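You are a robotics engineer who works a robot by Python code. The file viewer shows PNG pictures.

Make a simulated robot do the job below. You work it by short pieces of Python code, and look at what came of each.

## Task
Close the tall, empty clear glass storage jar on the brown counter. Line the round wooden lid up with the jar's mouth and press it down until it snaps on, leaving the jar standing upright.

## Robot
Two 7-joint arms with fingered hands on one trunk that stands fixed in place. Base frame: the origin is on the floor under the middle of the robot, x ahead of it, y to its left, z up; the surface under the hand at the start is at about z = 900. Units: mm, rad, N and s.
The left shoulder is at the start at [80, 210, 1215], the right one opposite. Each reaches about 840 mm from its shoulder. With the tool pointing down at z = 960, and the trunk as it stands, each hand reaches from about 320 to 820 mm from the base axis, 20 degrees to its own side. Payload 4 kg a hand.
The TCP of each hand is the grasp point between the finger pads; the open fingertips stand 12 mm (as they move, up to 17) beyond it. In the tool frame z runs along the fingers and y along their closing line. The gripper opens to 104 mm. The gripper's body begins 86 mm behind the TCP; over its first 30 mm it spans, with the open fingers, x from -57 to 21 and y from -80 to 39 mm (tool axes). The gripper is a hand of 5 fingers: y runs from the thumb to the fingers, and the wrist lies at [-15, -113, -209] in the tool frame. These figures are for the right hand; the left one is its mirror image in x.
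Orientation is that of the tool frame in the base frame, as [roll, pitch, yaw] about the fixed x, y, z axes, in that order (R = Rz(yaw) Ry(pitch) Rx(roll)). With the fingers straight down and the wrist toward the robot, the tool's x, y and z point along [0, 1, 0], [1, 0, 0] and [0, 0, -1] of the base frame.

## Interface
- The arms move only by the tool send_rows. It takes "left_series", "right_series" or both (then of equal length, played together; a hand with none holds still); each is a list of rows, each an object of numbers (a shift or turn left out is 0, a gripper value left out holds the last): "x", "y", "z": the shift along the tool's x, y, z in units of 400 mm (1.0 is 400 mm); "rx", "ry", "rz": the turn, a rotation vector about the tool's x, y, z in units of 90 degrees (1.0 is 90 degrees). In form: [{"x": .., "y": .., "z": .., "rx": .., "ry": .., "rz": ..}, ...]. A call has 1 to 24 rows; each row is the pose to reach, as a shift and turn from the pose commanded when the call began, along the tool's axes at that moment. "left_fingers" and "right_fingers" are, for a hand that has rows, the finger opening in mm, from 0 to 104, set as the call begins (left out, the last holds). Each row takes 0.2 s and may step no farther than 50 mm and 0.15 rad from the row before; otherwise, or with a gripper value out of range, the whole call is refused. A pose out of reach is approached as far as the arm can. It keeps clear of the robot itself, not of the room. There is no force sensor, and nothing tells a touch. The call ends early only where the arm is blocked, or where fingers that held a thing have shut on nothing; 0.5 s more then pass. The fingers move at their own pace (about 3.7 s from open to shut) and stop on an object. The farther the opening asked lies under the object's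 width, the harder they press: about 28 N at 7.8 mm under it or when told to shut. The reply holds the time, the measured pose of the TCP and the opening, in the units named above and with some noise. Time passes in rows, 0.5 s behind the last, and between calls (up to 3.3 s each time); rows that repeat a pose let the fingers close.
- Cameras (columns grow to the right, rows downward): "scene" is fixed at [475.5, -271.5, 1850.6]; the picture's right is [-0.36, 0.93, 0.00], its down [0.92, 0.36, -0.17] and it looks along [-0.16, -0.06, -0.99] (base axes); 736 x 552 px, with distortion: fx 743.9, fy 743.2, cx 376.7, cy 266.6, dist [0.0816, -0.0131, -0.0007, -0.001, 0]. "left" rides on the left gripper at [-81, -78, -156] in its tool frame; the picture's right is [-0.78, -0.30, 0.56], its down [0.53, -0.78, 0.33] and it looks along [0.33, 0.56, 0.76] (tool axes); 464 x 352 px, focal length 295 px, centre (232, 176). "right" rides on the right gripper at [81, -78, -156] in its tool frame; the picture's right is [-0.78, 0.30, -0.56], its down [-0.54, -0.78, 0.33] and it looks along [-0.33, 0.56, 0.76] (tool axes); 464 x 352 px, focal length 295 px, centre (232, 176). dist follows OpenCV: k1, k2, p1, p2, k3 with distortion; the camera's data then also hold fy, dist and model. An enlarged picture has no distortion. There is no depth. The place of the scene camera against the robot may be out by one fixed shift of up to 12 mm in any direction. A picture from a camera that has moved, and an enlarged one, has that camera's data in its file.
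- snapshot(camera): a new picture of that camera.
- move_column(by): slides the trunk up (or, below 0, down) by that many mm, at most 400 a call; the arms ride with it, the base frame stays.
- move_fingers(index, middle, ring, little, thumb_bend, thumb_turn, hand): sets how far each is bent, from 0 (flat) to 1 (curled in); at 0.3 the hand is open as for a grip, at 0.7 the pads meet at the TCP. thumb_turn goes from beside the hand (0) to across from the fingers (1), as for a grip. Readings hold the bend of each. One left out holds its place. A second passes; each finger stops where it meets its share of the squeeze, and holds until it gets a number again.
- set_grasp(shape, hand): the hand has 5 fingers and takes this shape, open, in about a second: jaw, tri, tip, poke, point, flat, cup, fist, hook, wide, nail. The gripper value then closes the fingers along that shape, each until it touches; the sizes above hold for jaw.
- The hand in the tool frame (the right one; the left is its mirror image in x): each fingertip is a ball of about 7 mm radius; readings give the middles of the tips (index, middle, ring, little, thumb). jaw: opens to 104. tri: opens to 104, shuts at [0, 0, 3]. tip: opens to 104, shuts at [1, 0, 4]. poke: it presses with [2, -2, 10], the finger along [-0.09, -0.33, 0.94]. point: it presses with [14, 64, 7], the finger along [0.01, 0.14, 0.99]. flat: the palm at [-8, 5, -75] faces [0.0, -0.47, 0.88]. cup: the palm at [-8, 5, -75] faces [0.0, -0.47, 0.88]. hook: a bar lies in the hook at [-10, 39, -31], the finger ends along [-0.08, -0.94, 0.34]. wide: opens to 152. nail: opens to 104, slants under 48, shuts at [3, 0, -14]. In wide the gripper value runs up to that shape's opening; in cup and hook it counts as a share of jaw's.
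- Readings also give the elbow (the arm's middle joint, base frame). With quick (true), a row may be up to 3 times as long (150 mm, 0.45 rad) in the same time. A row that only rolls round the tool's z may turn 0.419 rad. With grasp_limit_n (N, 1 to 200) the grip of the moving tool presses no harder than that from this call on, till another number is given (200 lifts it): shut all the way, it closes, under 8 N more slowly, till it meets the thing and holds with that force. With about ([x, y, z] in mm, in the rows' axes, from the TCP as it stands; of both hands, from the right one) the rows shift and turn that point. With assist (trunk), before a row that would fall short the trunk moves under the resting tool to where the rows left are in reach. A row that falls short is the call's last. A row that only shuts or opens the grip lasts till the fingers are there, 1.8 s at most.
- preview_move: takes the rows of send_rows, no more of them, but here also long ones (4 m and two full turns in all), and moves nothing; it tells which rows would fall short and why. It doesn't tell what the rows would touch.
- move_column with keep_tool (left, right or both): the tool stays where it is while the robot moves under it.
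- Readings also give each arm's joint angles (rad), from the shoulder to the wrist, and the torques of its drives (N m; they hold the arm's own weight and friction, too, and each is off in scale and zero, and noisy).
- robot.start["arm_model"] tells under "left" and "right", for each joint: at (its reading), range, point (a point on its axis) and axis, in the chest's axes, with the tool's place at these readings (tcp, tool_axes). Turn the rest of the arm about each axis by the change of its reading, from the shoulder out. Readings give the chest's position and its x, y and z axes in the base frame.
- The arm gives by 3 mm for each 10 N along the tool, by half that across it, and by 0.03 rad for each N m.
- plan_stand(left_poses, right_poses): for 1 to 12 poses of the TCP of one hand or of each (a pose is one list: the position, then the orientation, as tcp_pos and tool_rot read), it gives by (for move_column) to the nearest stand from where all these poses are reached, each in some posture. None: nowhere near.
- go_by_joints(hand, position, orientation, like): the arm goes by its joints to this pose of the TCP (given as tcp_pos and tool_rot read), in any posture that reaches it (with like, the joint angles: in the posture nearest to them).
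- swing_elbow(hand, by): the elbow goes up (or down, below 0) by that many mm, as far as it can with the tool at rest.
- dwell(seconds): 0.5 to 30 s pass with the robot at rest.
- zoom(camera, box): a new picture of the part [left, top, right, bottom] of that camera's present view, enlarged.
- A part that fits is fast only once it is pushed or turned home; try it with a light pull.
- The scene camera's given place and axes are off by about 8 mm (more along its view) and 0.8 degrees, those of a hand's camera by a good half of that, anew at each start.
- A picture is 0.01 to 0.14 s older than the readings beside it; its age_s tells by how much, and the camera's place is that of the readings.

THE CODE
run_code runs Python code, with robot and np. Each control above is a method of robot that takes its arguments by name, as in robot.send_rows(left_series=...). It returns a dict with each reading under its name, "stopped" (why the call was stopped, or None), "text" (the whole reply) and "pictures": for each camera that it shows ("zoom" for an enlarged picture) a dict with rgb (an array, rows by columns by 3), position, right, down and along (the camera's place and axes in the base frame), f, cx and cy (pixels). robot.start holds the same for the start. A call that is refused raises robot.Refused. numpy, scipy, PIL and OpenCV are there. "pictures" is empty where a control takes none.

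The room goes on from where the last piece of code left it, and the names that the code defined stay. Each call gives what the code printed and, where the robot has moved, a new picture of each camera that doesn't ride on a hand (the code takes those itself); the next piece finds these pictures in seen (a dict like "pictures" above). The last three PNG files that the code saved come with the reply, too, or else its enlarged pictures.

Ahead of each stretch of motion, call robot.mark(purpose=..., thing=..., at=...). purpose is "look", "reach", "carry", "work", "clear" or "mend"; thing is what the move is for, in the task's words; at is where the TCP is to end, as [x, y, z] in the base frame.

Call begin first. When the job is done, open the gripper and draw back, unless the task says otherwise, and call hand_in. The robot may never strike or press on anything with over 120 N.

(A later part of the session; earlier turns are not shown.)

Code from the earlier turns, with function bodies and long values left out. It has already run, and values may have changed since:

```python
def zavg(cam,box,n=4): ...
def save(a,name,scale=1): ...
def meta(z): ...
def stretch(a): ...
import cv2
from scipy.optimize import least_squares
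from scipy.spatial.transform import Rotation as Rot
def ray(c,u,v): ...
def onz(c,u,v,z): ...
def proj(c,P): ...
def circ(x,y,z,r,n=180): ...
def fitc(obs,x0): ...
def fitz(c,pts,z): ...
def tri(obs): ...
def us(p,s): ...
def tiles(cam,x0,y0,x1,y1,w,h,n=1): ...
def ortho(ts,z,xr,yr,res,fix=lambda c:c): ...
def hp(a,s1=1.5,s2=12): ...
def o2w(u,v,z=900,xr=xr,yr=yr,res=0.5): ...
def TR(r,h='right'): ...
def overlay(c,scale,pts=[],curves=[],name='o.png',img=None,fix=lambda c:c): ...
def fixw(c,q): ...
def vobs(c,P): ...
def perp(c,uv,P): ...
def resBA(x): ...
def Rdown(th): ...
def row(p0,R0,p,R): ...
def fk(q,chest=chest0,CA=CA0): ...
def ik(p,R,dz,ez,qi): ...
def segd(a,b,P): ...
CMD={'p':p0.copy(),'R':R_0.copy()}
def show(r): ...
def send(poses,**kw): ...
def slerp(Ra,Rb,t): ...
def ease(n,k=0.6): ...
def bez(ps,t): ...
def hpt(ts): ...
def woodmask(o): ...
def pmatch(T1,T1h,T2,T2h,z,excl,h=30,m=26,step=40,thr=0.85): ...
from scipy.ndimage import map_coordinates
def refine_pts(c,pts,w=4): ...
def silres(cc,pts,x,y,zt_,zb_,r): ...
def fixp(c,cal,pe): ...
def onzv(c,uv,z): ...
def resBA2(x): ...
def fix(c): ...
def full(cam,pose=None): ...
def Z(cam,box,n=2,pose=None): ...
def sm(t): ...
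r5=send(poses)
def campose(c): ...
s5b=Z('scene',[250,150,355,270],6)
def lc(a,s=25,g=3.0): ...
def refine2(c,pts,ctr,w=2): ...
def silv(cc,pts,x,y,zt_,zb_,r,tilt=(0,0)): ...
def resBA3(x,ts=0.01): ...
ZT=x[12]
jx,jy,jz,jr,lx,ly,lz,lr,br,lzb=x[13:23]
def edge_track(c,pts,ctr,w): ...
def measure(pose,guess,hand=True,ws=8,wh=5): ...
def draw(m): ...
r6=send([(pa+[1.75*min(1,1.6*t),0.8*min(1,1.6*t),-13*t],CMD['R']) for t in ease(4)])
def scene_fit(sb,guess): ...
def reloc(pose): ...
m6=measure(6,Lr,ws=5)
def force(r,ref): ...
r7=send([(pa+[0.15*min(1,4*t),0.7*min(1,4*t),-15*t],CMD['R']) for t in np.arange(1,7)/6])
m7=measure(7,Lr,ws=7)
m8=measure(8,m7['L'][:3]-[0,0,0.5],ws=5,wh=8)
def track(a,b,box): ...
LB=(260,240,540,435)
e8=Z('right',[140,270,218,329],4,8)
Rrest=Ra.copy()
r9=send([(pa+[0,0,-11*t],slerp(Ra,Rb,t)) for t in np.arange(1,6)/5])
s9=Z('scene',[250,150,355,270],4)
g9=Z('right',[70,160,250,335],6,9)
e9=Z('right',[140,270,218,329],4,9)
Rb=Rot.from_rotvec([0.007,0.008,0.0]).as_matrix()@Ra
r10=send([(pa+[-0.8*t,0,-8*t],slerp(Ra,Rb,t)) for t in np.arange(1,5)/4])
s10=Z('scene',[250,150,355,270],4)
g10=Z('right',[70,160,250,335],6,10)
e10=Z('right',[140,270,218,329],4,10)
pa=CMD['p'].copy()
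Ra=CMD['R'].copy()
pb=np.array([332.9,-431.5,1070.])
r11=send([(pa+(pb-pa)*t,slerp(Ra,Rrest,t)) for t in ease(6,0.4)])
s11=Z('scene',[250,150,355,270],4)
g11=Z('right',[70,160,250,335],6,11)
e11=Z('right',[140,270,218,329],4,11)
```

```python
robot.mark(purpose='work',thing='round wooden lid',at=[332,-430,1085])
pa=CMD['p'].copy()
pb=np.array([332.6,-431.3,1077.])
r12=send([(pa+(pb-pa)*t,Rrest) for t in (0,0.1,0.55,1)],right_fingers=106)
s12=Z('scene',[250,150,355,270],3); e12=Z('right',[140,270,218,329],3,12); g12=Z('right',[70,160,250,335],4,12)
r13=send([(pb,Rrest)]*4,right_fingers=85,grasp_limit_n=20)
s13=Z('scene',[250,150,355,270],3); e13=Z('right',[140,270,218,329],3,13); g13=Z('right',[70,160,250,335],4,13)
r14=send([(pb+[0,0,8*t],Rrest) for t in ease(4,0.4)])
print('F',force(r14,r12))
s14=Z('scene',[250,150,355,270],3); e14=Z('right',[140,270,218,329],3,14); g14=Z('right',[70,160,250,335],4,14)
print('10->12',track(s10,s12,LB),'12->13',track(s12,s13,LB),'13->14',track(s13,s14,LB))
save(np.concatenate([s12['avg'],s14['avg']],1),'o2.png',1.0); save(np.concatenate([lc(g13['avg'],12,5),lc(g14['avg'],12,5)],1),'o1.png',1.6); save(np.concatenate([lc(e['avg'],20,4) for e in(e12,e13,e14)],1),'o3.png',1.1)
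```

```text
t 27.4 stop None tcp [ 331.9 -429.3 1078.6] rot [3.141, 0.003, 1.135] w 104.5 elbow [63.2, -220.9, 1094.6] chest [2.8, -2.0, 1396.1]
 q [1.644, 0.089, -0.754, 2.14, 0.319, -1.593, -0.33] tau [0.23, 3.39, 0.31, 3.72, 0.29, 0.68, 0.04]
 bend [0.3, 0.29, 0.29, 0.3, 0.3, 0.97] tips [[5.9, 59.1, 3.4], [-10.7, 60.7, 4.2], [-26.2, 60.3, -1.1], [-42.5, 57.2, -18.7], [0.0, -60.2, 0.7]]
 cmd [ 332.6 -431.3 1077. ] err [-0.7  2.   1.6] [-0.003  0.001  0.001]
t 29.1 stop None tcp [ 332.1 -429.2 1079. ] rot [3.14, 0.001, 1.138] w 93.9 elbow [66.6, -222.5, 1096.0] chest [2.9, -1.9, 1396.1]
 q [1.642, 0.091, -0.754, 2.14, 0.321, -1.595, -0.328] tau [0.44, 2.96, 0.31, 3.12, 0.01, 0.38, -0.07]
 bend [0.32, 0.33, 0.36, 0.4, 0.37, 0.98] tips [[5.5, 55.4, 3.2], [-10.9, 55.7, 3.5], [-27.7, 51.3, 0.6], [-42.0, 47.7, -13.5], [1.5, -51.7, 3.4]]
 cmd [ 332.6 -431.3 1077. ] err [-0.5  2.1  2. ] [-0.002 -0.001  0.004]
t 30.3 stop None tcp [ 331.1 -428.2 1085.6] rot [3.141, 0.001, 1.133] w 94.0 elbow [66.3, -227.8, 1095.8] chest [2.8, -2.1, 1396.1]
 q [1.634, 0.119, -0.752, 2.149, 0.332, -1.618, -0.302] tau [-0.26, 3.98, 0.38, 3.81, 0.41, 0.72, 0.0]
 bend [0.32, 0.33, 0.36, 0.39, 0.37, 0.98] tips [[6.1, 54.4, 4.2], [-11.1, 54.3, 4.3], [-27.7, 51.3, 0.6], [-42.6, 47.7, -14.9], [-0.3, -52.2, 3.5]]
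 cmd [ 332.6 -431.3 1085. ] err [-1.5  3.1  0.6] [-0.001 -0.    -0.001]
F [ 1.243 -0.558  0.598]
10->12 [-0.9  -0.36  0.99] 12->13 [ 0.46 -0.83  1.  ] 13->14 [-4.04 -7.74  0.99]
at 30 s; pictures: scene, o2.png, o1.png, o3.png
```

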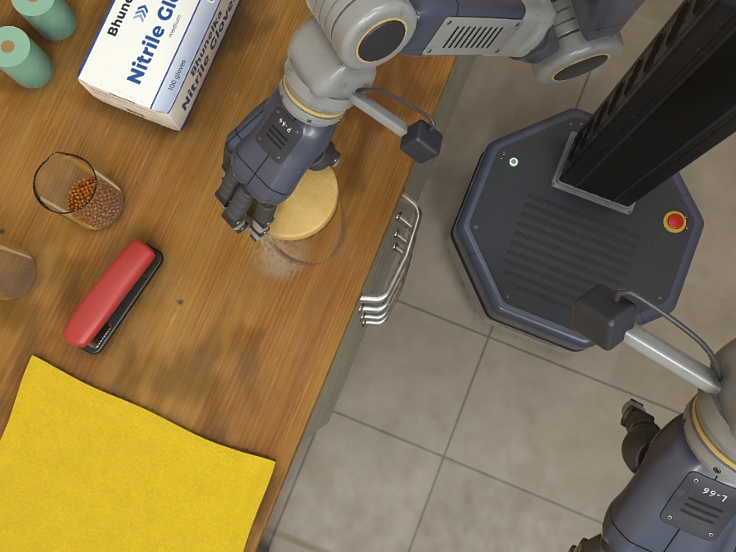

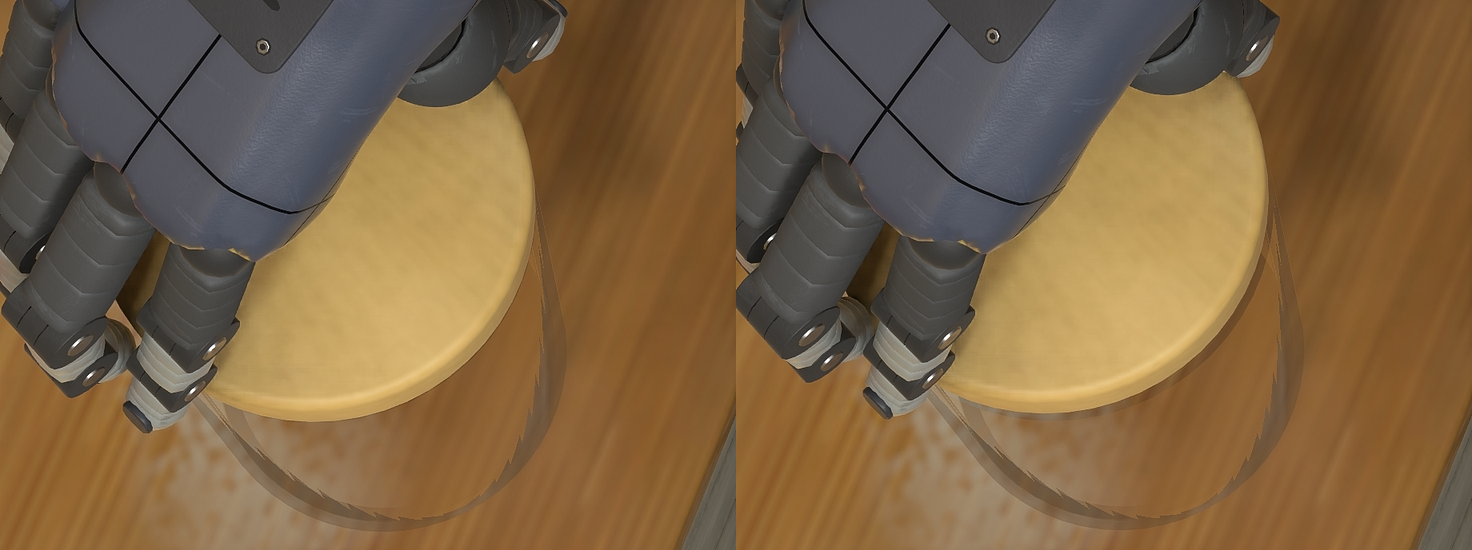

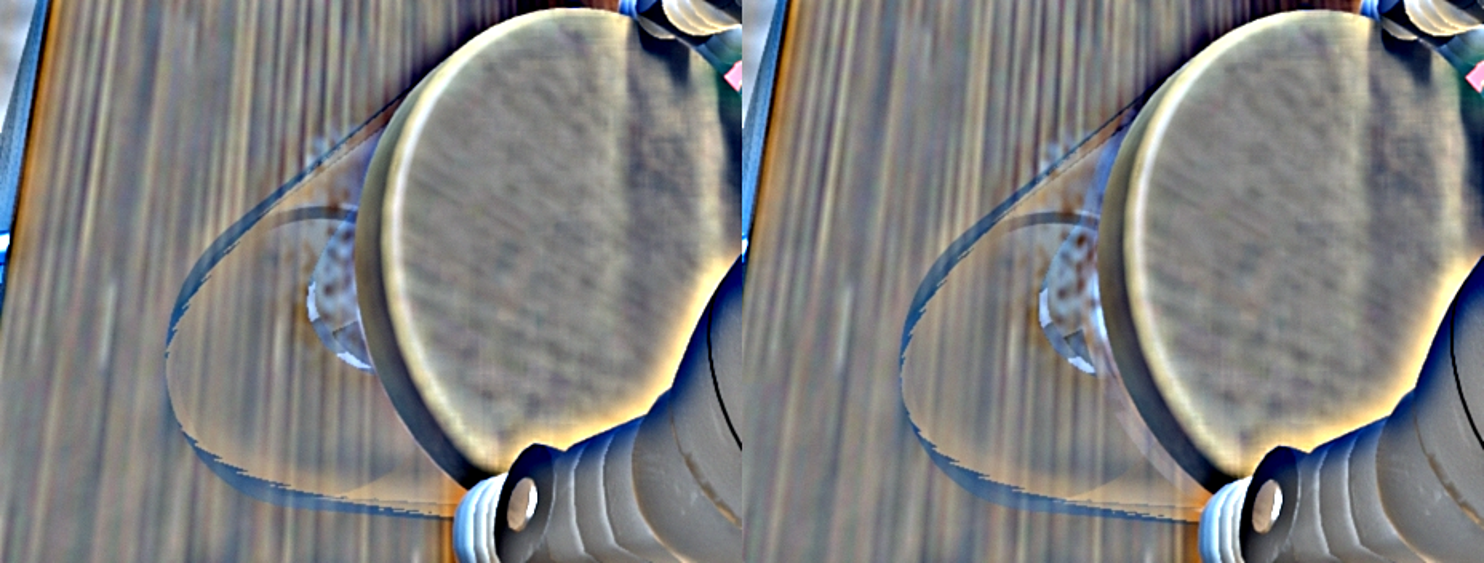

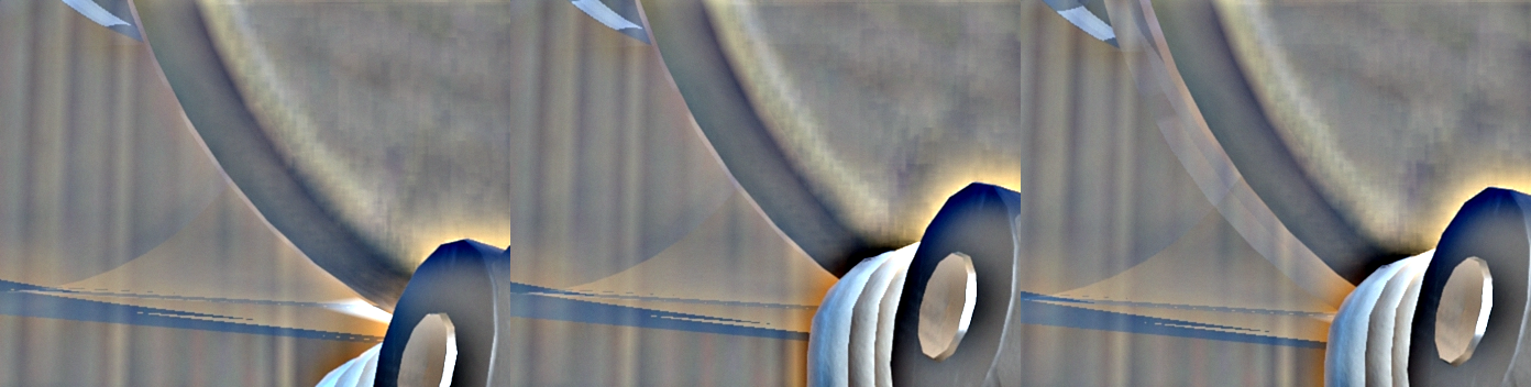

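```python
seq=[('6',m6['s']),('7',m7['s']),('8',m8['s']),('9',s9),('10',s10),('11',s11),('12',s12),('13',s13),('14',s14)]
def prof(c,p,n,L=14,half=6):
    g=c['avg'].astype(np.float32); n=np.array(n,float);n/=np.linalg.norm(n);t=np.array([-n[1],n[0]]);s=np.arange(-L,L+.01,0.25)
    return np.stack([np.mean([map_coordinates(g[...,ch],[p[1]+s*n[1]+k*t[1],p[0]+s*n[0]+k*t[0]],order=3) for k in range(-half,half+1)],0) for ch in range(3)],1)
ref=s5b['avg']
def norm(a,b,box=(600,300,730,540)):
    x0,y0,x1,y1=box; return a*b[y0:y1,x0:x1].mean((0,1))/a[y0:y1,x0:x1].mean((0,1))
ims=[]
for (n0,a),(n1,b) in zip(seq,seq[1:]):
    d=128+8*(norm(b['avg'],ref)-norm(a['avg'],ref))[170:545,190:590]; d=np.ascontiguousarray(np.clip(d,0,255).astype(np.uint8)); cv2.putText(d,n0+'>'+n1,(5,365),0,0.8,(255,0,0),2); ims.append(d)
save(np.concatenate([np.concatenate(ims[:4],1),np.concatenate(ims[4:],1)],0),'o1.png')
ims=[]
for n,e in(('8',e8),('9',e9),('10',e10),('11',e11),('12',e12),('13',e13),('14',e14)):
    g=cv2.GaussianBlur(e['avg'].astype(np.float32).mean(2),(0,0),1.0)
    ys=np.arange(20,245,3);xs_=[]
    for y in ys:
        gx=np.gradient(g[y]); x0=int(112+0.3*y+0.0016*y*y)-14; xs_.append(x0+np.argmin(gx[x0:x0+66]))
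    xs_=np.array(xs_,float); co=least_squares(lambda c:np.polyval(c,ys/100)-xs_,np.polyfit(ys/100,xs_,3),loss='cauchy').x
    yy=np.arange(10,245,1.0);xx=np.polyval(co,yy/100);dx=np.polyval(np.polyder(co),yy/100)/100;nx=1/np.hypot(1,dx);ny=-dx*nx
    sv=np.arange(-36,14,0.25)
    im=cv2.remap(e['avg'].astype(np.float32),(xx[:,None]+nx[:,None]*sv).astype(np.float32),(yy[:,None]+ny[:,None]*sv).astype(np.float32),cv2.INTER_CUBIC)
    im=128+5*(im-im.mean(1,keepdims=True)); im=cv2.resize(np.clip(im,0,255).astype(np.uint8),None,fx=1,fy=2.5); cv2.putText(im,n,(5,25),0,0.8,(255,0,0),2); ims.append(im)
save(np.concatenate(ims,1),'o2.png')
h14=Z('right',[125,215,203,274],8,14); save(lc(h14['avg'],20,4),'o3.png',2)
```

```text
at 30 s; pictures: o1.png, o2.png, o3.png
```

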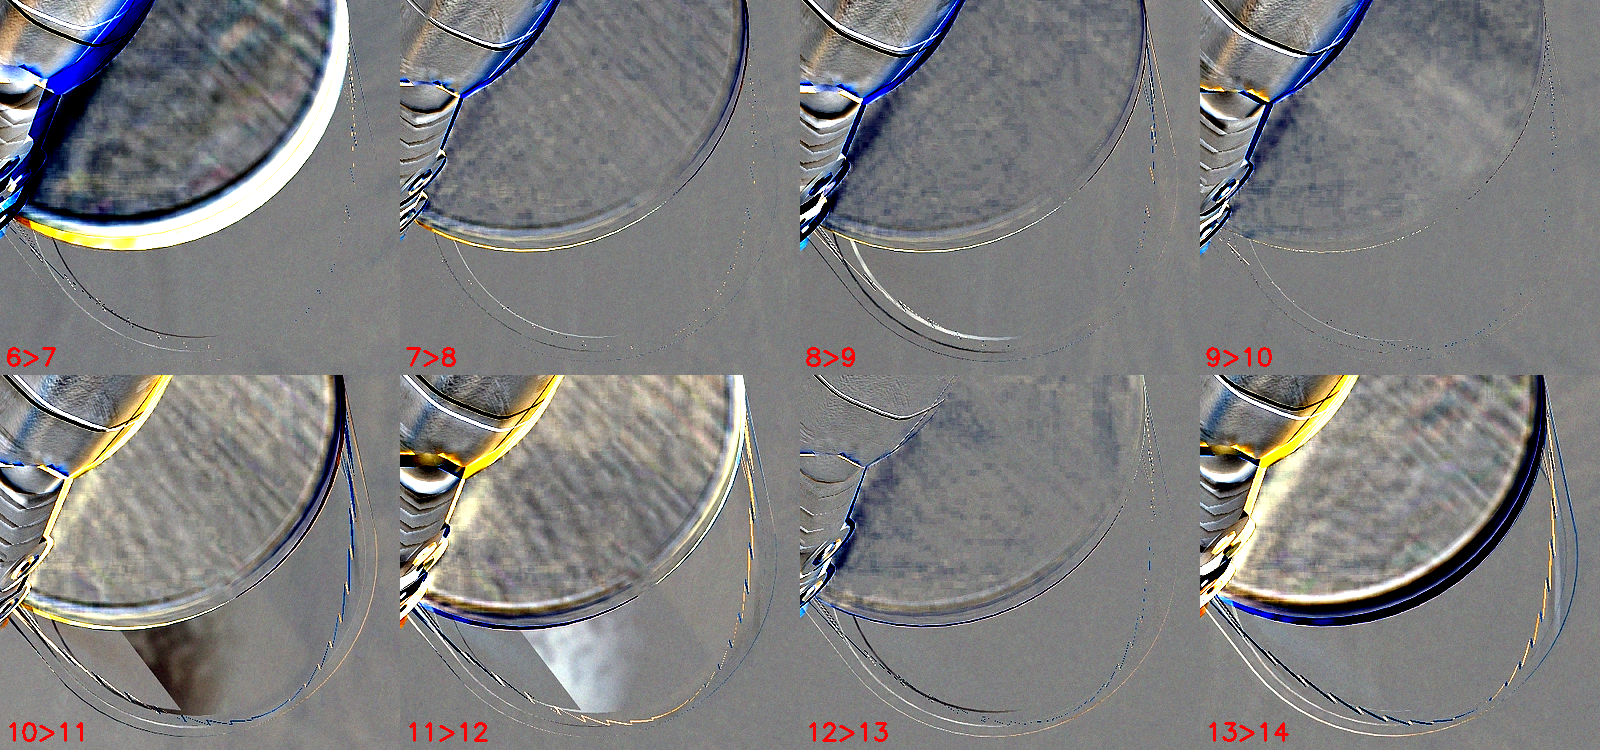

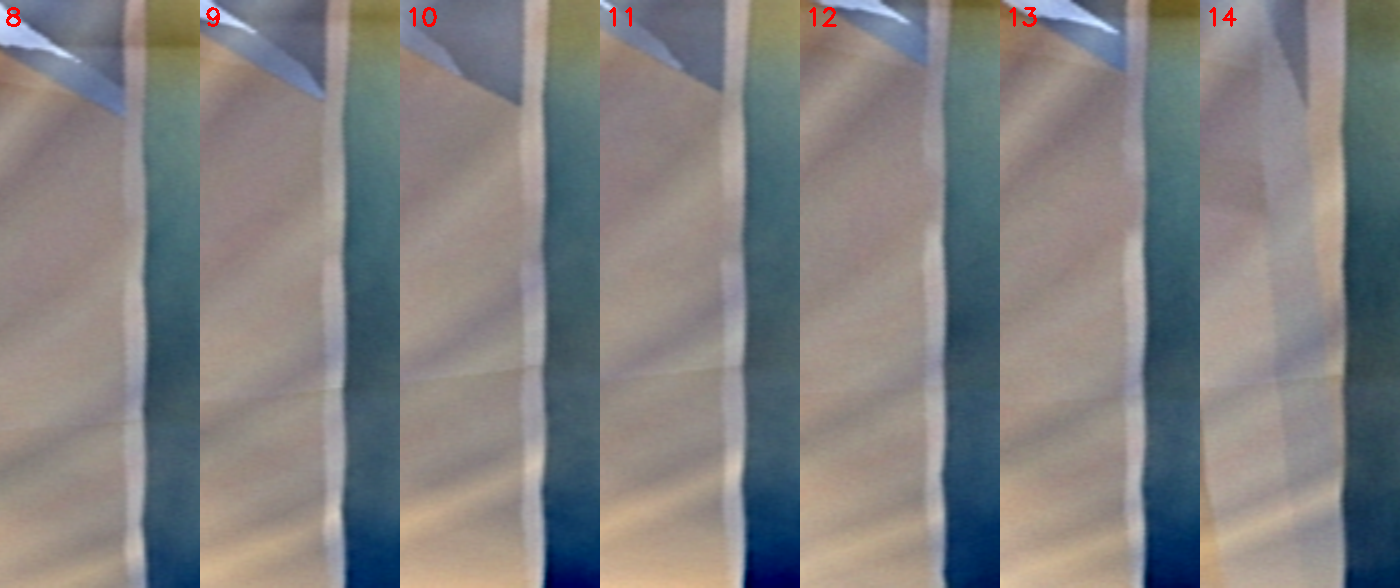

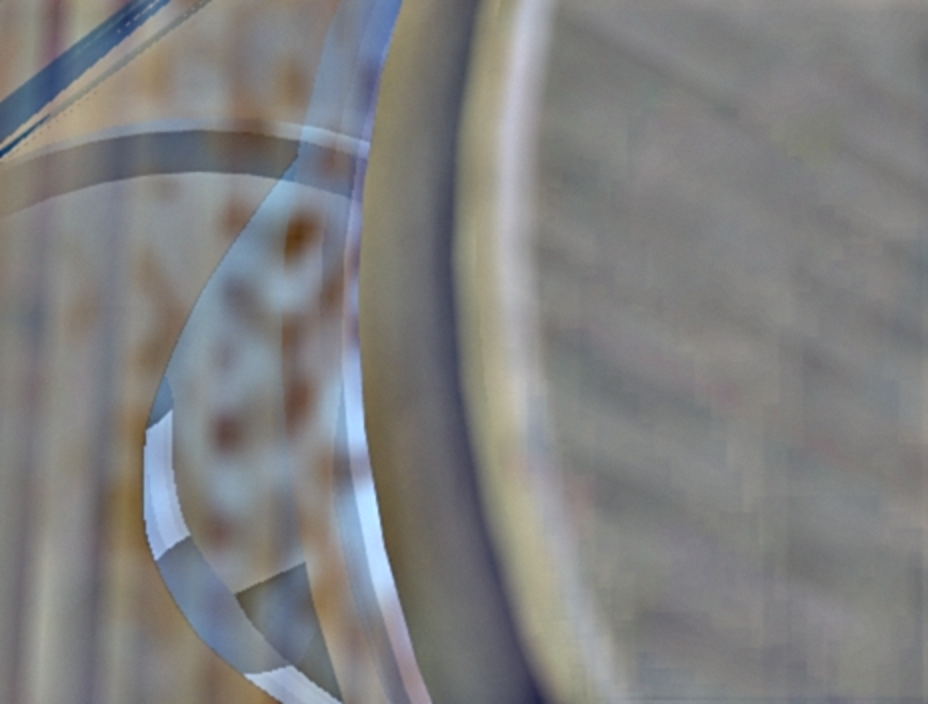

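```python
cs=fix(s5b)
def edgepos(c,P,N,L=4):
    g=c['avg'].astype(np.float32); g=np.log(g[...,0]+g[...,1]+5); s=np.arange(-L,L+.01,0.1)
    pr=np.mean([map_coordinates(g,[p[1]+s*n[1],p[0]+s*n[0]],order=1) for p,n in zip(P,N)],0)
    from scipy.ndimage import gaussian_filter1d
    d=np.abs(gaussian_filter1d(pr,7,order=1)); i=np.argmax(d[3:-3])+3
    return s[i]+0.1*0.5*(d[i-1]-d[i+1])/(d[i-1]-2*d[i]+d[i+1])
def arc(C3,r,a0,a1):
    C=proj(cs,circ(*C3,r,1440)); ctr=proj(cs,C3)[0]; an=np.degrees(np.arctan2(*(C-ctr).T[::-1])); k=(an>a0)&(an<a1); N=C[k]-ctr
    return C[k],N/np.linalg.norm(N,axis=1)[:,None]
def shifts(C3,r,rngs,L):
    arcs=[arc(C3,r,*g) for g in rngs]; Nn=np.array([a[1].mean(0) for a in arcs])
    E=np.array([[edgepos(c,*a,L=L) for a in arcs] for n,c in seq]); E-=E[2]
    return np.linalg.lstsq(Nn,E.T,rcond=None)[0].T,E
b,Eb=shifts([jx,jy,ZT+2.3],49.3,[(-5,12),(12,30),(85,100),(100,115),(115,135)],4)
l,El=shifts([jx,jy,jz+0.8],lr,[(-5,12),(12,30),(40,60),(60,80),(85,100),(100,115)],12)
for i,(n,c) in enumerate(seq): print(n,'base px',b[i].round(2),'lid px',l[i].round(2),'ecc',track(m8['s'],c,LB)[:2] if n!='6' else '',Eb[i].round(2))
print('px/mm base',cs['f']/((np.array([jx,jy,ZT])-cs['position'])@cs['along']),'top',cs['f']/((np.array([jx,jy,jz])-cs['position'])@cs['along']))
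for r_ in (r5,r6,r7,r11,r12,r13,r14): print(r_['right_joint torques'])
```

```text
6 base px [-0.1  -0.05] lid px [-0.18 -2.  ] ecc  [-0.11 -0.12 -0.06 -0.    0.  ]
7 base px [-0.1  -0.07] lid px [ 1.86 -1.35] ecc [ 1.37 -1.38] [-0.11 -0.1  -0.07 -0.04 -0.01]
8 base px [0. 0.] lid px [0. 0.] ecc [0. 0.] [0. 0. 0. 0. 0.]
9 base px [-0.14  0.14] lid px [-0.87  0.76] ecc [-0.33  0.78] [-0.18 -0.1   0.21  0.24  0.06]
10 base px [-0.16  0.11] lid px [-1.07  0.89] ecc [-0.03  0.84] [-0.2  -0.12  0.18  0.21  0.05]
11 base px [ 0.12 -1.29] lid px [-5.48  3.23] ecc [-4.78  3.41] [-1.04 -0.91  0.43  0.55 -5.01]
12 base px [ 0.37 -1.14] lid px [-1.23  0.51] ecc [-1.19  0.42] [-0.71 -0.55  0.38  0.46 -4.67]
13 base px [-0.76 -0.22] lid px [-0.91 -0.37] ecc [-0.72 -0.44] [-0.83 -0.8  -0.11  0.13  0.04]
14 base px [ 0.6 -1.1] lid px [-4.75 -8.14] ecc [-4.77 -8.12] [ 0.64  0.21 -1.29 -1.41 -0.86]
px/mm base 3.6209166919517743 top 4.37468571876066
[-0.04, 3.6, 1.21, 3.56, 0.09, 0.73, -0.08]
[0.48, 3.81, 0.42, 3.65, 0.23, 0.8, 0.01]
[0.27, 3.01, 0.42, 2.34, 0.1, 0.24, -0.12]
[0.91, 3.1, 0.67, 4.03, -0.03, 0.57, -0.13]
[0.23, 3.39, 0.31, 3.72, 0.29, 0.68, 0.04]
[0.44, 2.96, 0.31, 3.12, 0.01, 0.38, -0.07]
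[-0.26, 3.98, 0.38, 3.81, 0.41, 0.72, 0.0]
at 30 s; pictures: none, as the robot has not moved
```

```python
robot.mark(purpose='mend',thing='round wooden lid',at=[331,-429,1093])
jx0,jy0=jx,jy; jx,jy=jx-0.33,jy+0.07
pa=CMD['p'].copy()
zs=[1090,1098,1104,1104,1099,1094,1092]
r15=send([(np.array([pa[0]-0.3*min(1,i/3),pa[1]+0.25*min(1,i/3),z]),Rrest) for i,z in enumerate(zs)])
Lr=reloc(15)
m15=measure(15,np.array([jx,jy,jz+13.3+14.5]),ws=4,wh=5); draw(m15)
scene_fit(m15['s'],m15['L'][:3])
```

```text
t 32.0 stop None tcp [ 331.2 -427.7 1092.4] rot [3.139, 0.002, 1.135] w 94.0 elbow [69.0, -233.6, 1096.3] chest [2.9, -2.0, 1396.4]
 q [1.562, 0.134, -0.679, 2.162, 0.335, -1.648, -0.291] tau [0.58, 3.65, 0.54, 3.46, 0.26, 0.84, -0.07]
 bend [0.32, 0.33, 0.36, 0.39, 0.37, 0.98] tips [[6.1, 54.4, 4.2], [-11.1, 54.3, 4.3], [-27.7, 51.3, 0.6], [-41.9, 48.8, -15.7], [-0.3, -52.2, 3.5]]
 cmd [ 332.3  -431.05 1092.  ] err [-1.1   3.35  0.4 ] [-0.003 -0.002  0.001]
reloc 142 [ 0.809 -1.282  0.453 -0.002 -0.002  0.   ] rms 0.5847411107915239 sd [0.176 0.34  0.086 0.001 0.    0.   ]
rigid lid-jar [-1.047  1.756 29.348] drot [-0.001  0.002  0.001]
in-hand shift px [-1.3 -1.  -1.9 -2.2 -2.3 -3.1 -3.4 -4.7 -4.4 -4.3 -2.6 -3.3 -1.9]
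lid-jar [-0.211 -0.25  26.362] tilt [ 0.004 -0.003] res [-2.2  0.6  0.1  0.2 -0.4 -0.2 -0.5 -0.7 -1.  -0.7  5.4  0.1 -0.1  0.2  0.9  0.4  0.2  0.6 -0.2  0.2 -0.1 -0.1  0.  -0.   0.3 -0.2]
scene lid-jar [-0.403  0.151 26.362] [ 3.4 -0.4 -0.7  4.2 -0.8 -0.4  0.3 -0.2 -0.   0.8]
at 32 s; pictures: scene, o2.png, o1.png
```

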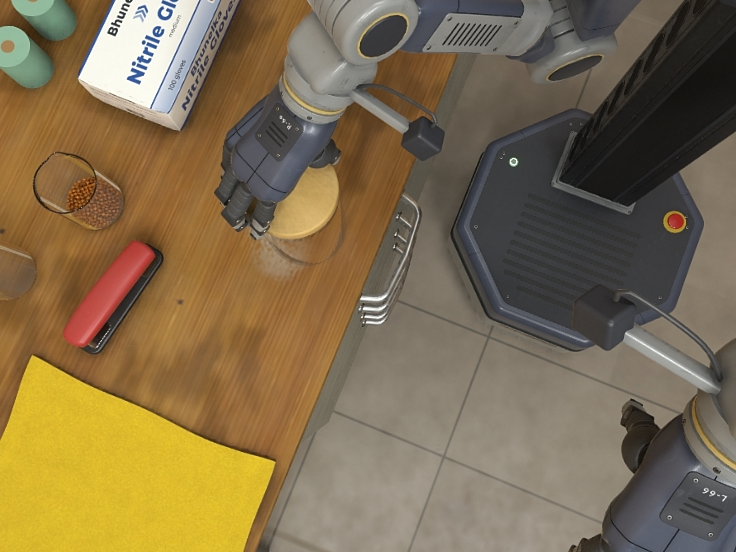

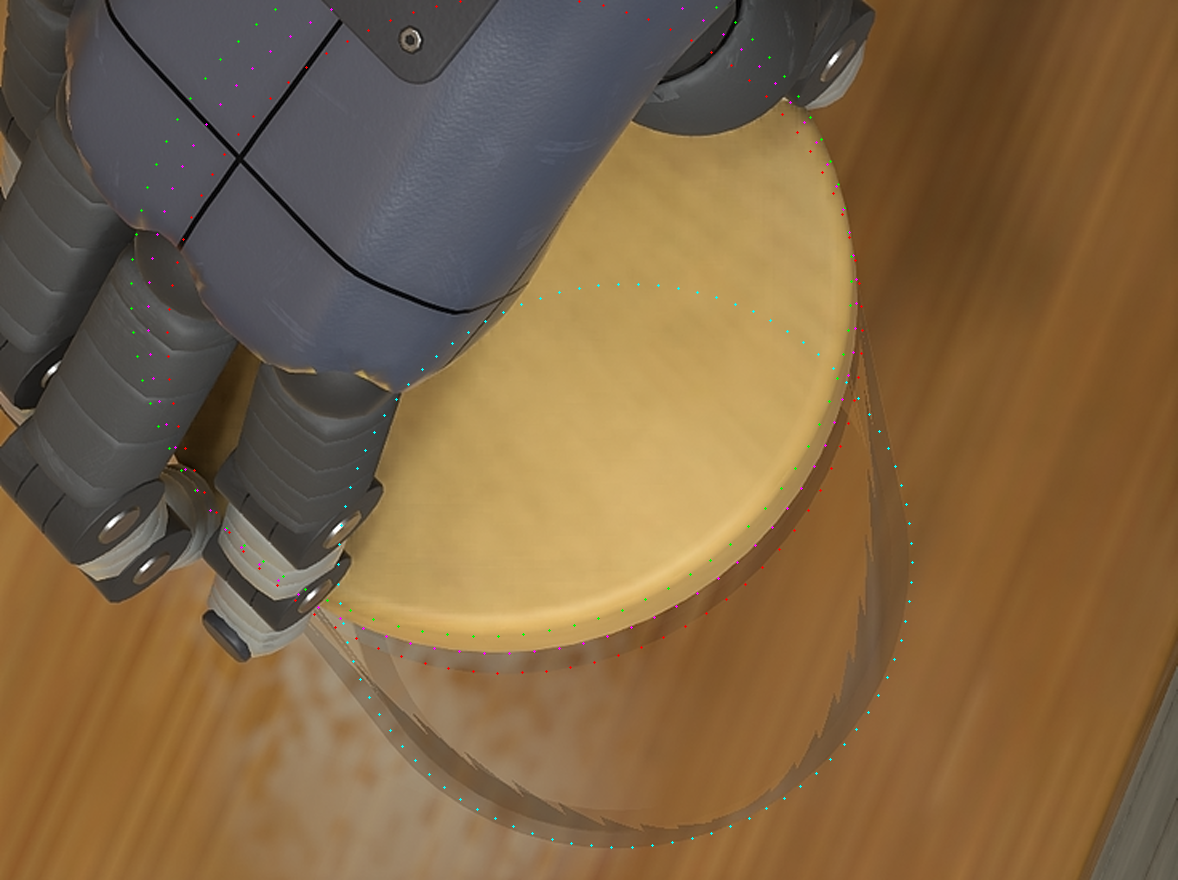

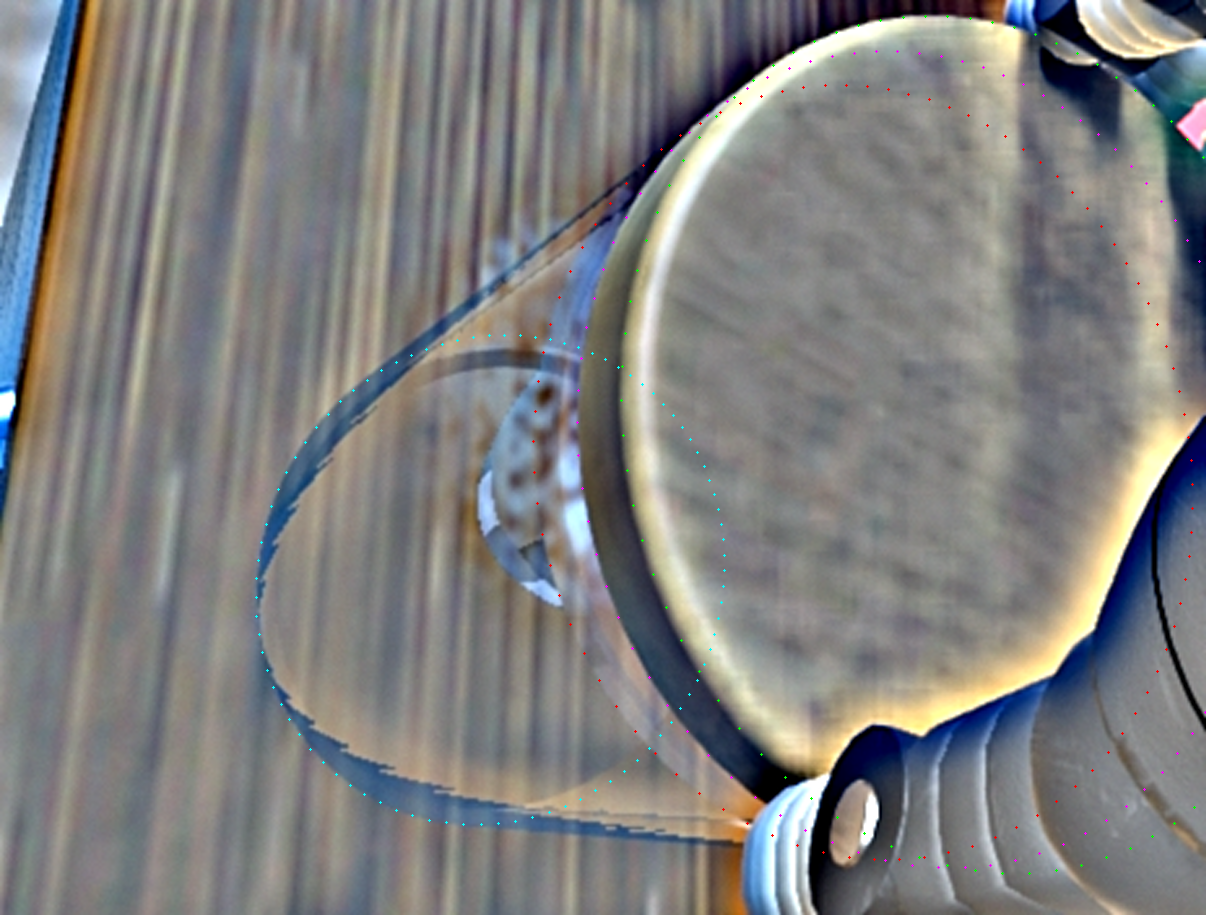

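```python
robot.mark(purpose='work',thing='round wooden lid',at=[332,-429,1075])
pa=CMD['p'].copy(); pc=np.array([332.6,-431.0,1078.])
Rb=Rot.from_rotvec([0.018,0.016,0.003]).as_matrix()@Rrest
ps=[(pa+(pc-pa)*t,Rrest) for t in np.arange(1,5)/4]+[(pc+[0,0,-21*t],slerp(Rrest,Rb,t)) for t in np.arange(1,8)/7]
r16=send(ps)
print('F',force(r16,r15))
def pics(k): return Z('scene',[250,150,355,270],4),Z('right',[140,270,218,329],4,k),Z('right',[70,160,250,335],4,k)
s16,e16,g16=pics(16)
print('10->16',track(s10,s16,LB))
save(s16['avg'],'o2.png',1.6); save(lc(g16['avg'],12,5),'o1.png',2.6); save(np.concatenate([lc(e9['avg'],20,4),lc(e16['avg'],20,4)],1),'o3.png',1.5)
```

```text
t 34.6 stop None tcp [ 332.4 -426.8 1070.8] rot [3.134, 0.004, 1.136] w 93.5 elbow [66.4, -214.1, 1096.3] chest [0.6, 1.8, 1396.6]
 q [1.562, 0.061, -0.668, 2.115, 0.302, -1.557, -0.358] tau [0.46, -1.15, -0.28, -4.49, -0.98, -1.13, -0.32]
 bend [0.32, 0.32, 0.35, 0.38, 0.37, 0.98] tips [[6.0, 57.4, 3.2], [-11.0, 55.4, 4.0], [-27.9, 53.0, -0.3], [-41.5, 50.5, -15.0], [-0.3, -52.2, 3.5]]
 cmd [ 332.6 -431.  1057. ] err [-0.2  4.2 13.8] [-0.025 -0.021 -0.001]
F [  2.527  -1.333 -24.04 ]
10->16 [-0.69 -0.42  0.99]
at 35 s; pictures: scene, o2.png, o1.png, o3.png
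```

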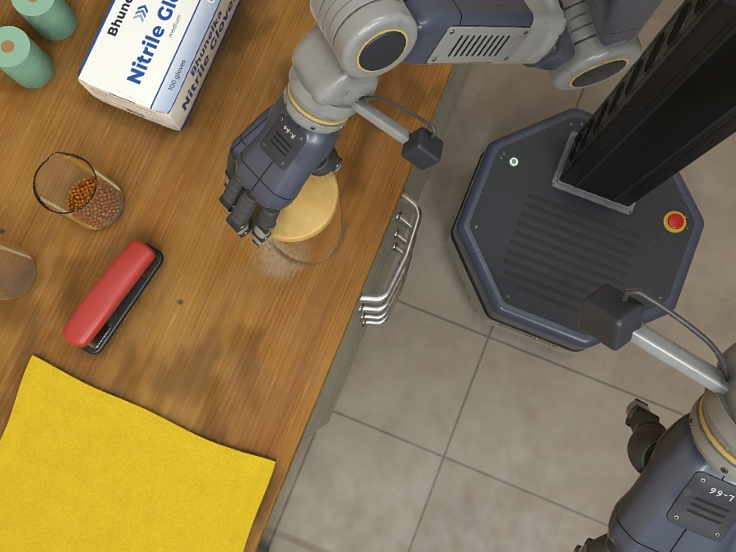

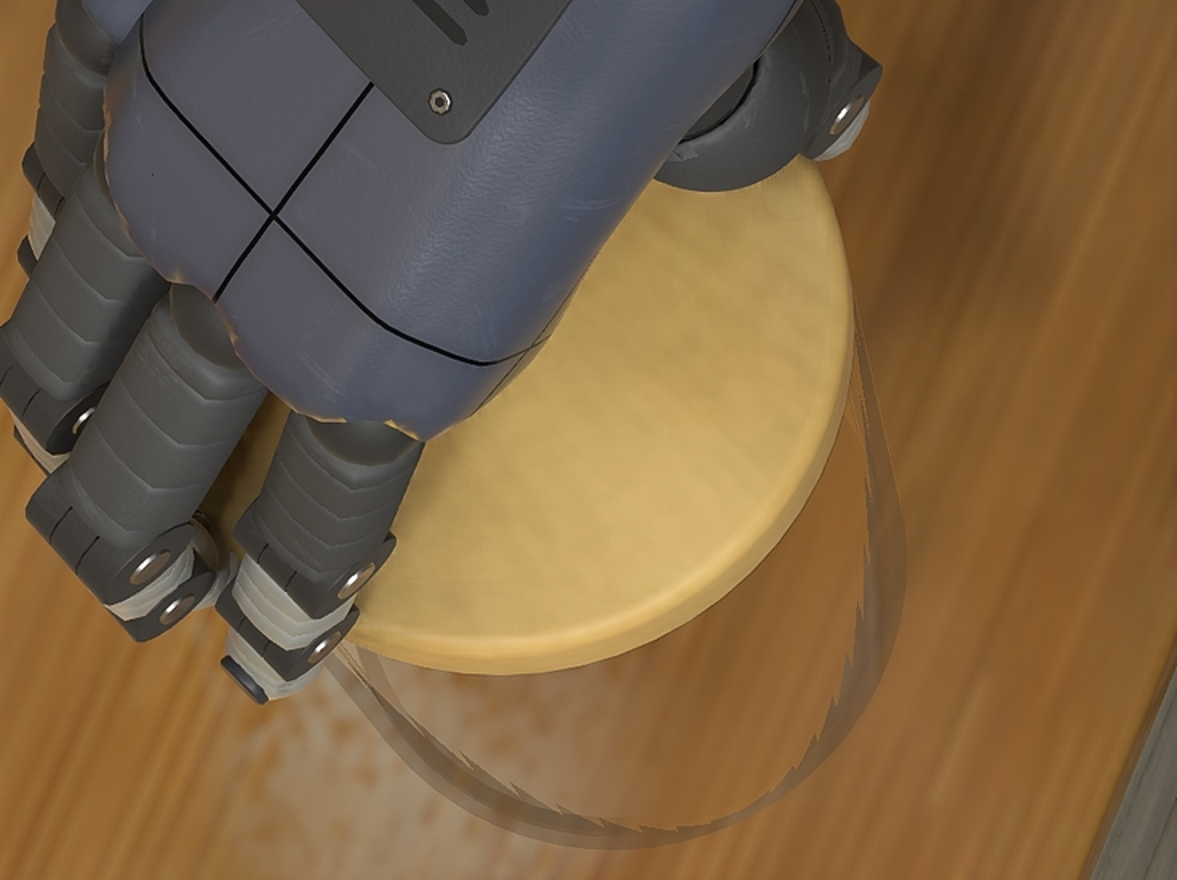

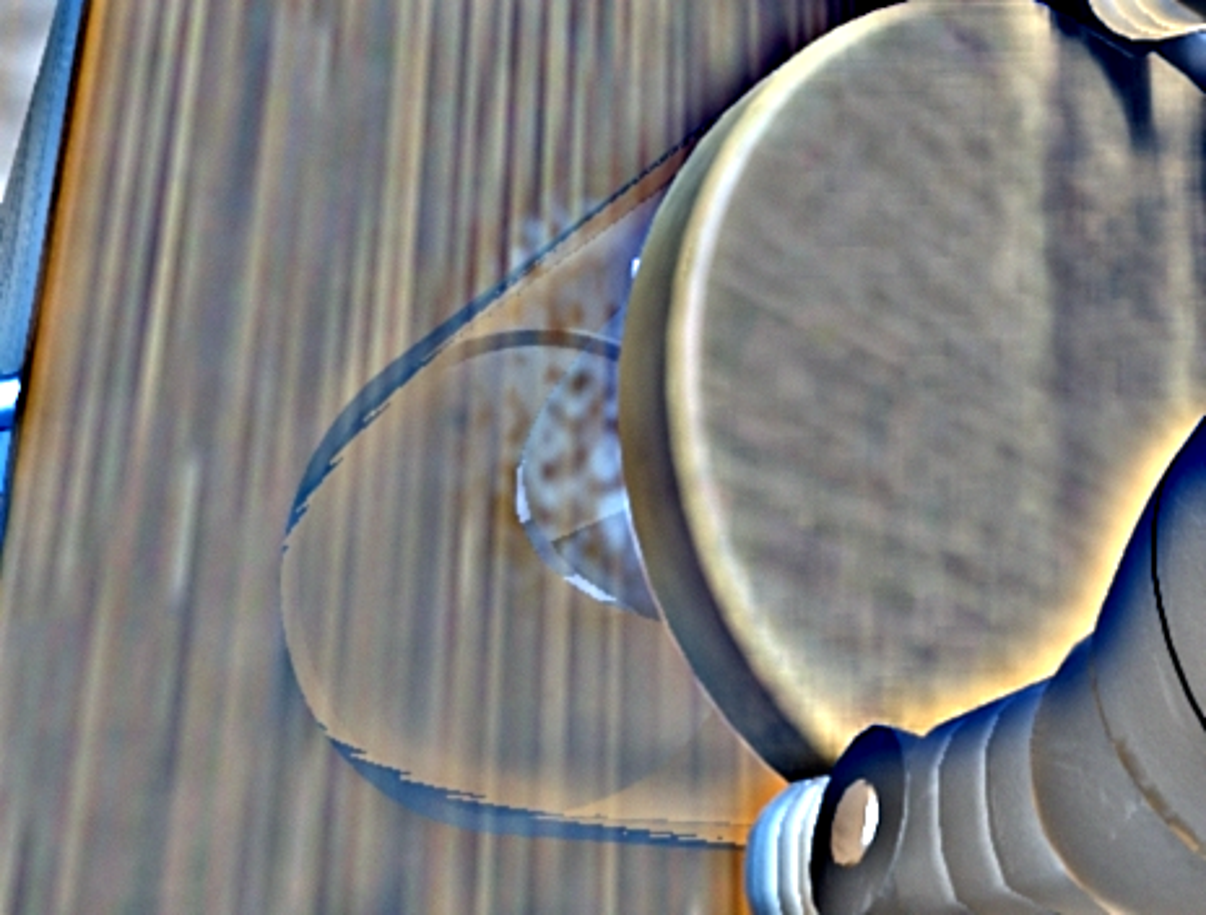

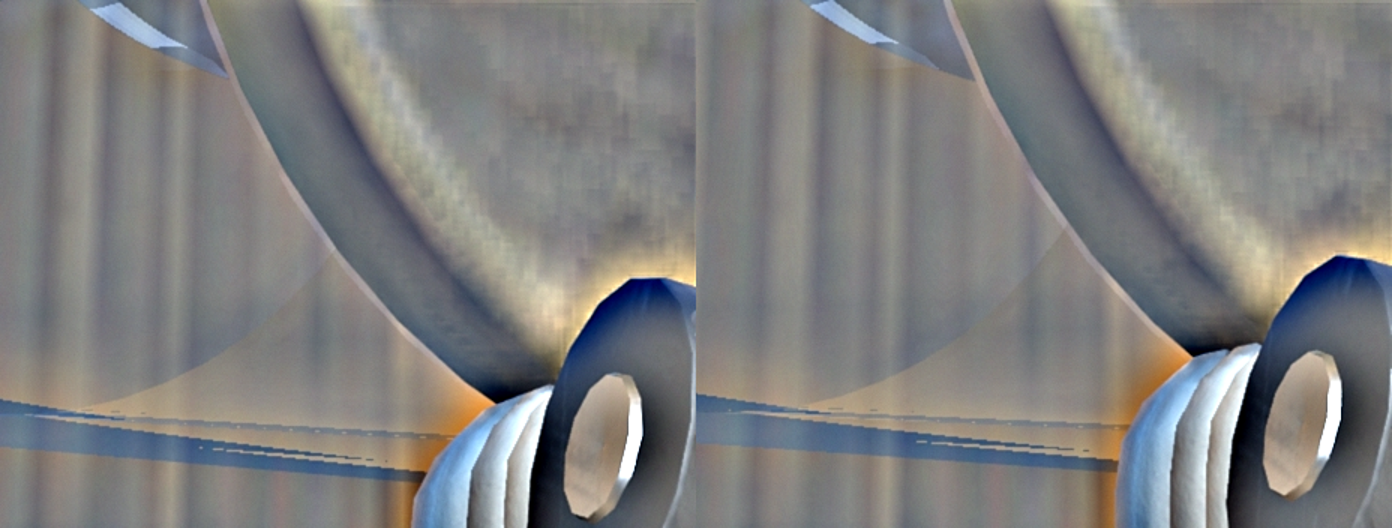

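```python
robot.mark(purpose='work',thing='round wooden lid',at=[332,-429,1078])
pa=CMD['p'].copy();Ra=CMD['R'].copy()
pb=np.array([332.4,-431.0,1066.5])
r17=send([(pa+(pb-pa)*t,slerp(Ra,Rrest,0.85*t)) for t in ease(3,0.3)])
pa=CMD['p'].copy();Ra=CMD['R'].copy(); pb=np.array([332.6,-431.8,1076.5])
r18=send([(pa+(pb-pa)*t,slerp(Ra,Rrest,t)) for t in (0.1,0.2,0.6,1)],right_fingers=106)
s18,e18,g18=pics(18)
r19=send([(pb,Rrest)]*4,right_fingers=85,grasp_limit_n=20)
s19,e19,g19=pics(19)
r20=send([(pb+[0,0,2.2*t],Rrest) for t in (0.35,0.7,1)])
s20,e20,g20=pics(20)
print('F',force(r19,r18),force(r20,r18))
HB=(100,80,300,230)
print('lid 16->18',track(s16,s18,LB),'18->19',track(s18,s19,LB),'19->20',track(s19,s20,LB),'hand 19->20',track(s19,s20,HB))
def seam(es,name):
    ims=[]
    for n,e in es:
        g=cv2.GaussianBlur(e['avg'].astype(np.float32).mean(2),(0,0),1.0)
        ys=np.arange(20,225,3);xs_=[]
        for y in ys:
            gx=np.gradient(g[y]); x0=int(112+0.3*y+0.0016*y*y)-14; xs_.append(x0+np.argmin(gx[x0:x0+80]*np.linspace(1.3,0.7,80)))
        xs_=np.array(xs_,float); co=least_squares(lambda c:np.polyval(c,ys/100)-xs_,np.polyfit(ys/100,xs_,3),loss='cauchy').x
        yy=np.arange(10,225,1.0);xx=np.polyval(co,yy/100);dx=np.polyval(np.polyder(co),yy/100)/100;nx=1/np.hypot(1,dx);ny=-dx*nx
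        sv=np.arange(-36,14,0.25)
        im=cv2.remap(e['avg'].astype(np.float32),(xx[:,None]+nx[:,None]*sv).astype(np.float32),(yy[:,None]+ny[:,None]*sv).astype(np.float32),cv2.INTER_CUBIC)
        im=128+5*(im-im.mean(1,keepdims=True)); im=cv2.resize(np.clip(im,0,255).astype(np.uint8),None,fx=1,fy=2.5); cv2.putText(im,n,(5,25),0,0.8,(255,0,0),2); ims.append(im)
    save(np.concatenate(ims,1),name)
def diffs(sq,name):
    ims=[]
    for (n0,a),(n1,b) in zip(sq,sq[1:]):
        d=128+8*(norm(b['avg'],ref)-norm(a['avg'],ref))[170:545,190:590]; d=np.ascontiguousarray(np.clip(d,0,255).astype(np.uint8)); cv2.putText(d,n0+'>'+n1,(5,365),0,0.8,(255,0,0),2); ims.append(d)
    save(np.concatenate(ims,1),name)
seam([('12',e12),('13',e13),('16',e16),('18',e18),('19',e19),('20',e20)],'o1.png')
diffs([('15',m15['s']),('16',s16),('18',s18),('19',s19),('20',s20)],'o2.png')
save(np.concatenate([lc(e['avg'],20,4) for e in(e18,e19,e20)],1),'o3.png',1.1)
```

```text
t 35.5 stop None tcp [ 331.5 -428.4 1072.4] rot [3.134, 0.005, 1.138] w 93.7 elbow [67.1, -211.1, 1093.7] chest [2.7, -1.1, 1395.5]
 q [1.562, 0.056, -0.663, 2.129, 0.302, -1.566, -0.365] tau [0.36, 2.2, 0.61, 1.76, -0.32, 0.15, -0.19]
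 bend [0.31, 0.32, 0.35, 0.38, 0.37, 0.98] tips [[6.0, 57.4, 3.2], [-11.0, 55.4, 4.0], [-27.9, 53.0, -0.3], [-41.5, 50.5, -15.0], [-0.3, -52.2, 3.5]]
 cmd [ 332.4 -431.  1066.5] err [-0.9  2.6  5.9] [-0.01  -0.007  0.003]
t 36.7 stop None tcp [ 332.6 -429.8 1077. ] rot [3.137, 0.004, 1.137] w 105.5 elbow [66.4, -217.3, 1093.5] chest [1.9, -1.0, 1395.6]
 q [1.557, 0.08, -0.661, 2.135, 0.312, -1.59, -0.344] tau [0.14, 3.83, 0.09, 3.59, 0.34, 0.7, -0.08]
 bend [0.29, 0.29, 0.29, 0.29, 0.25, 0.97] tips [[6.4, 59.9, 2.0], [-10.9, 60.3, 3.6], [-26.6, 60.9, -0.5], [-43.4, 58.4, -19.7], [-0.4, -61.3, 0.7]]
 cmd [ 332.6 -431.8 1076.5] err [0.  2.  0.5] [-0.006 -0.002  0.003]
t 38.2 stop None tcp [ 332.9 -430.1 1077.9] rot [3.137, 0.004, 1.139] w 94.9 elbow [69.2, -219.3, 1094.7] chest [1.9, -0.8, 1395.6]
 q [1.555, 0.082, -0.661, 2.136, 0.312, -1.592, -0.344] tau [0.36, 3.24, 0.35, 3.42, 0.15, 0.56, -0.05]
 bend [0.32, 0.33, 0.36, 0.37, 0.36, 0.98] tips [[6.2, 55.6, 4.1], [-9.7, 54.5, 3.8], [-28.4, 52.3, 0.2], [-43.7, 51.0, -15.4], [0.1, -52.0, 2.8]]
 cmd [ 332.6 -431.8 1076.5] err [0.3 1.7 1.4] [-0.006 -0.002  0.005]
t 39.1 stop None tcp [ 332.6 -430.3 1078.3] rot [3.139, 0.002, 1.139] w 95.0 elbow [69.2, -219.3, 1094.7] chest [2.2, -1.3, 1395.5]
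 q [1.555, 0.084, -0.66, 2.138, 0.314, -1.595, -0.342] tau [0.58, 3.8, 0.41, 5.07, 0.31, 0.99, -0.07]
 bend [0.32, 0.33, 0.36, 0.37, 0.36, 0.98] tips [[6.2, 55.6, 4.1], [-9.7, 54.5, 3.8], [-28.4, 52.3, 0.2], [-43.7, 51.0, -15.4], [0.5, -51.8, 2.7]]
 cmd [ 332.6 -431.8 1078.7] err [ 0.   1.5 -0.4] [-0.003 -0.002  0.005]
F [-1.458  0.533 -0.718] [-2.643  1.382  4.105]
lid 16->18 [-1.37  0.32  0.97] 18->19 [ 0.44 -0.07  1.  ] 19->20 [-0.32 -1.36  1.  ] hand 19->20 [-1.74 -1.89  1.  ]
at 39 s; pictures: scene, o1.png, o2.png, o3.png
```

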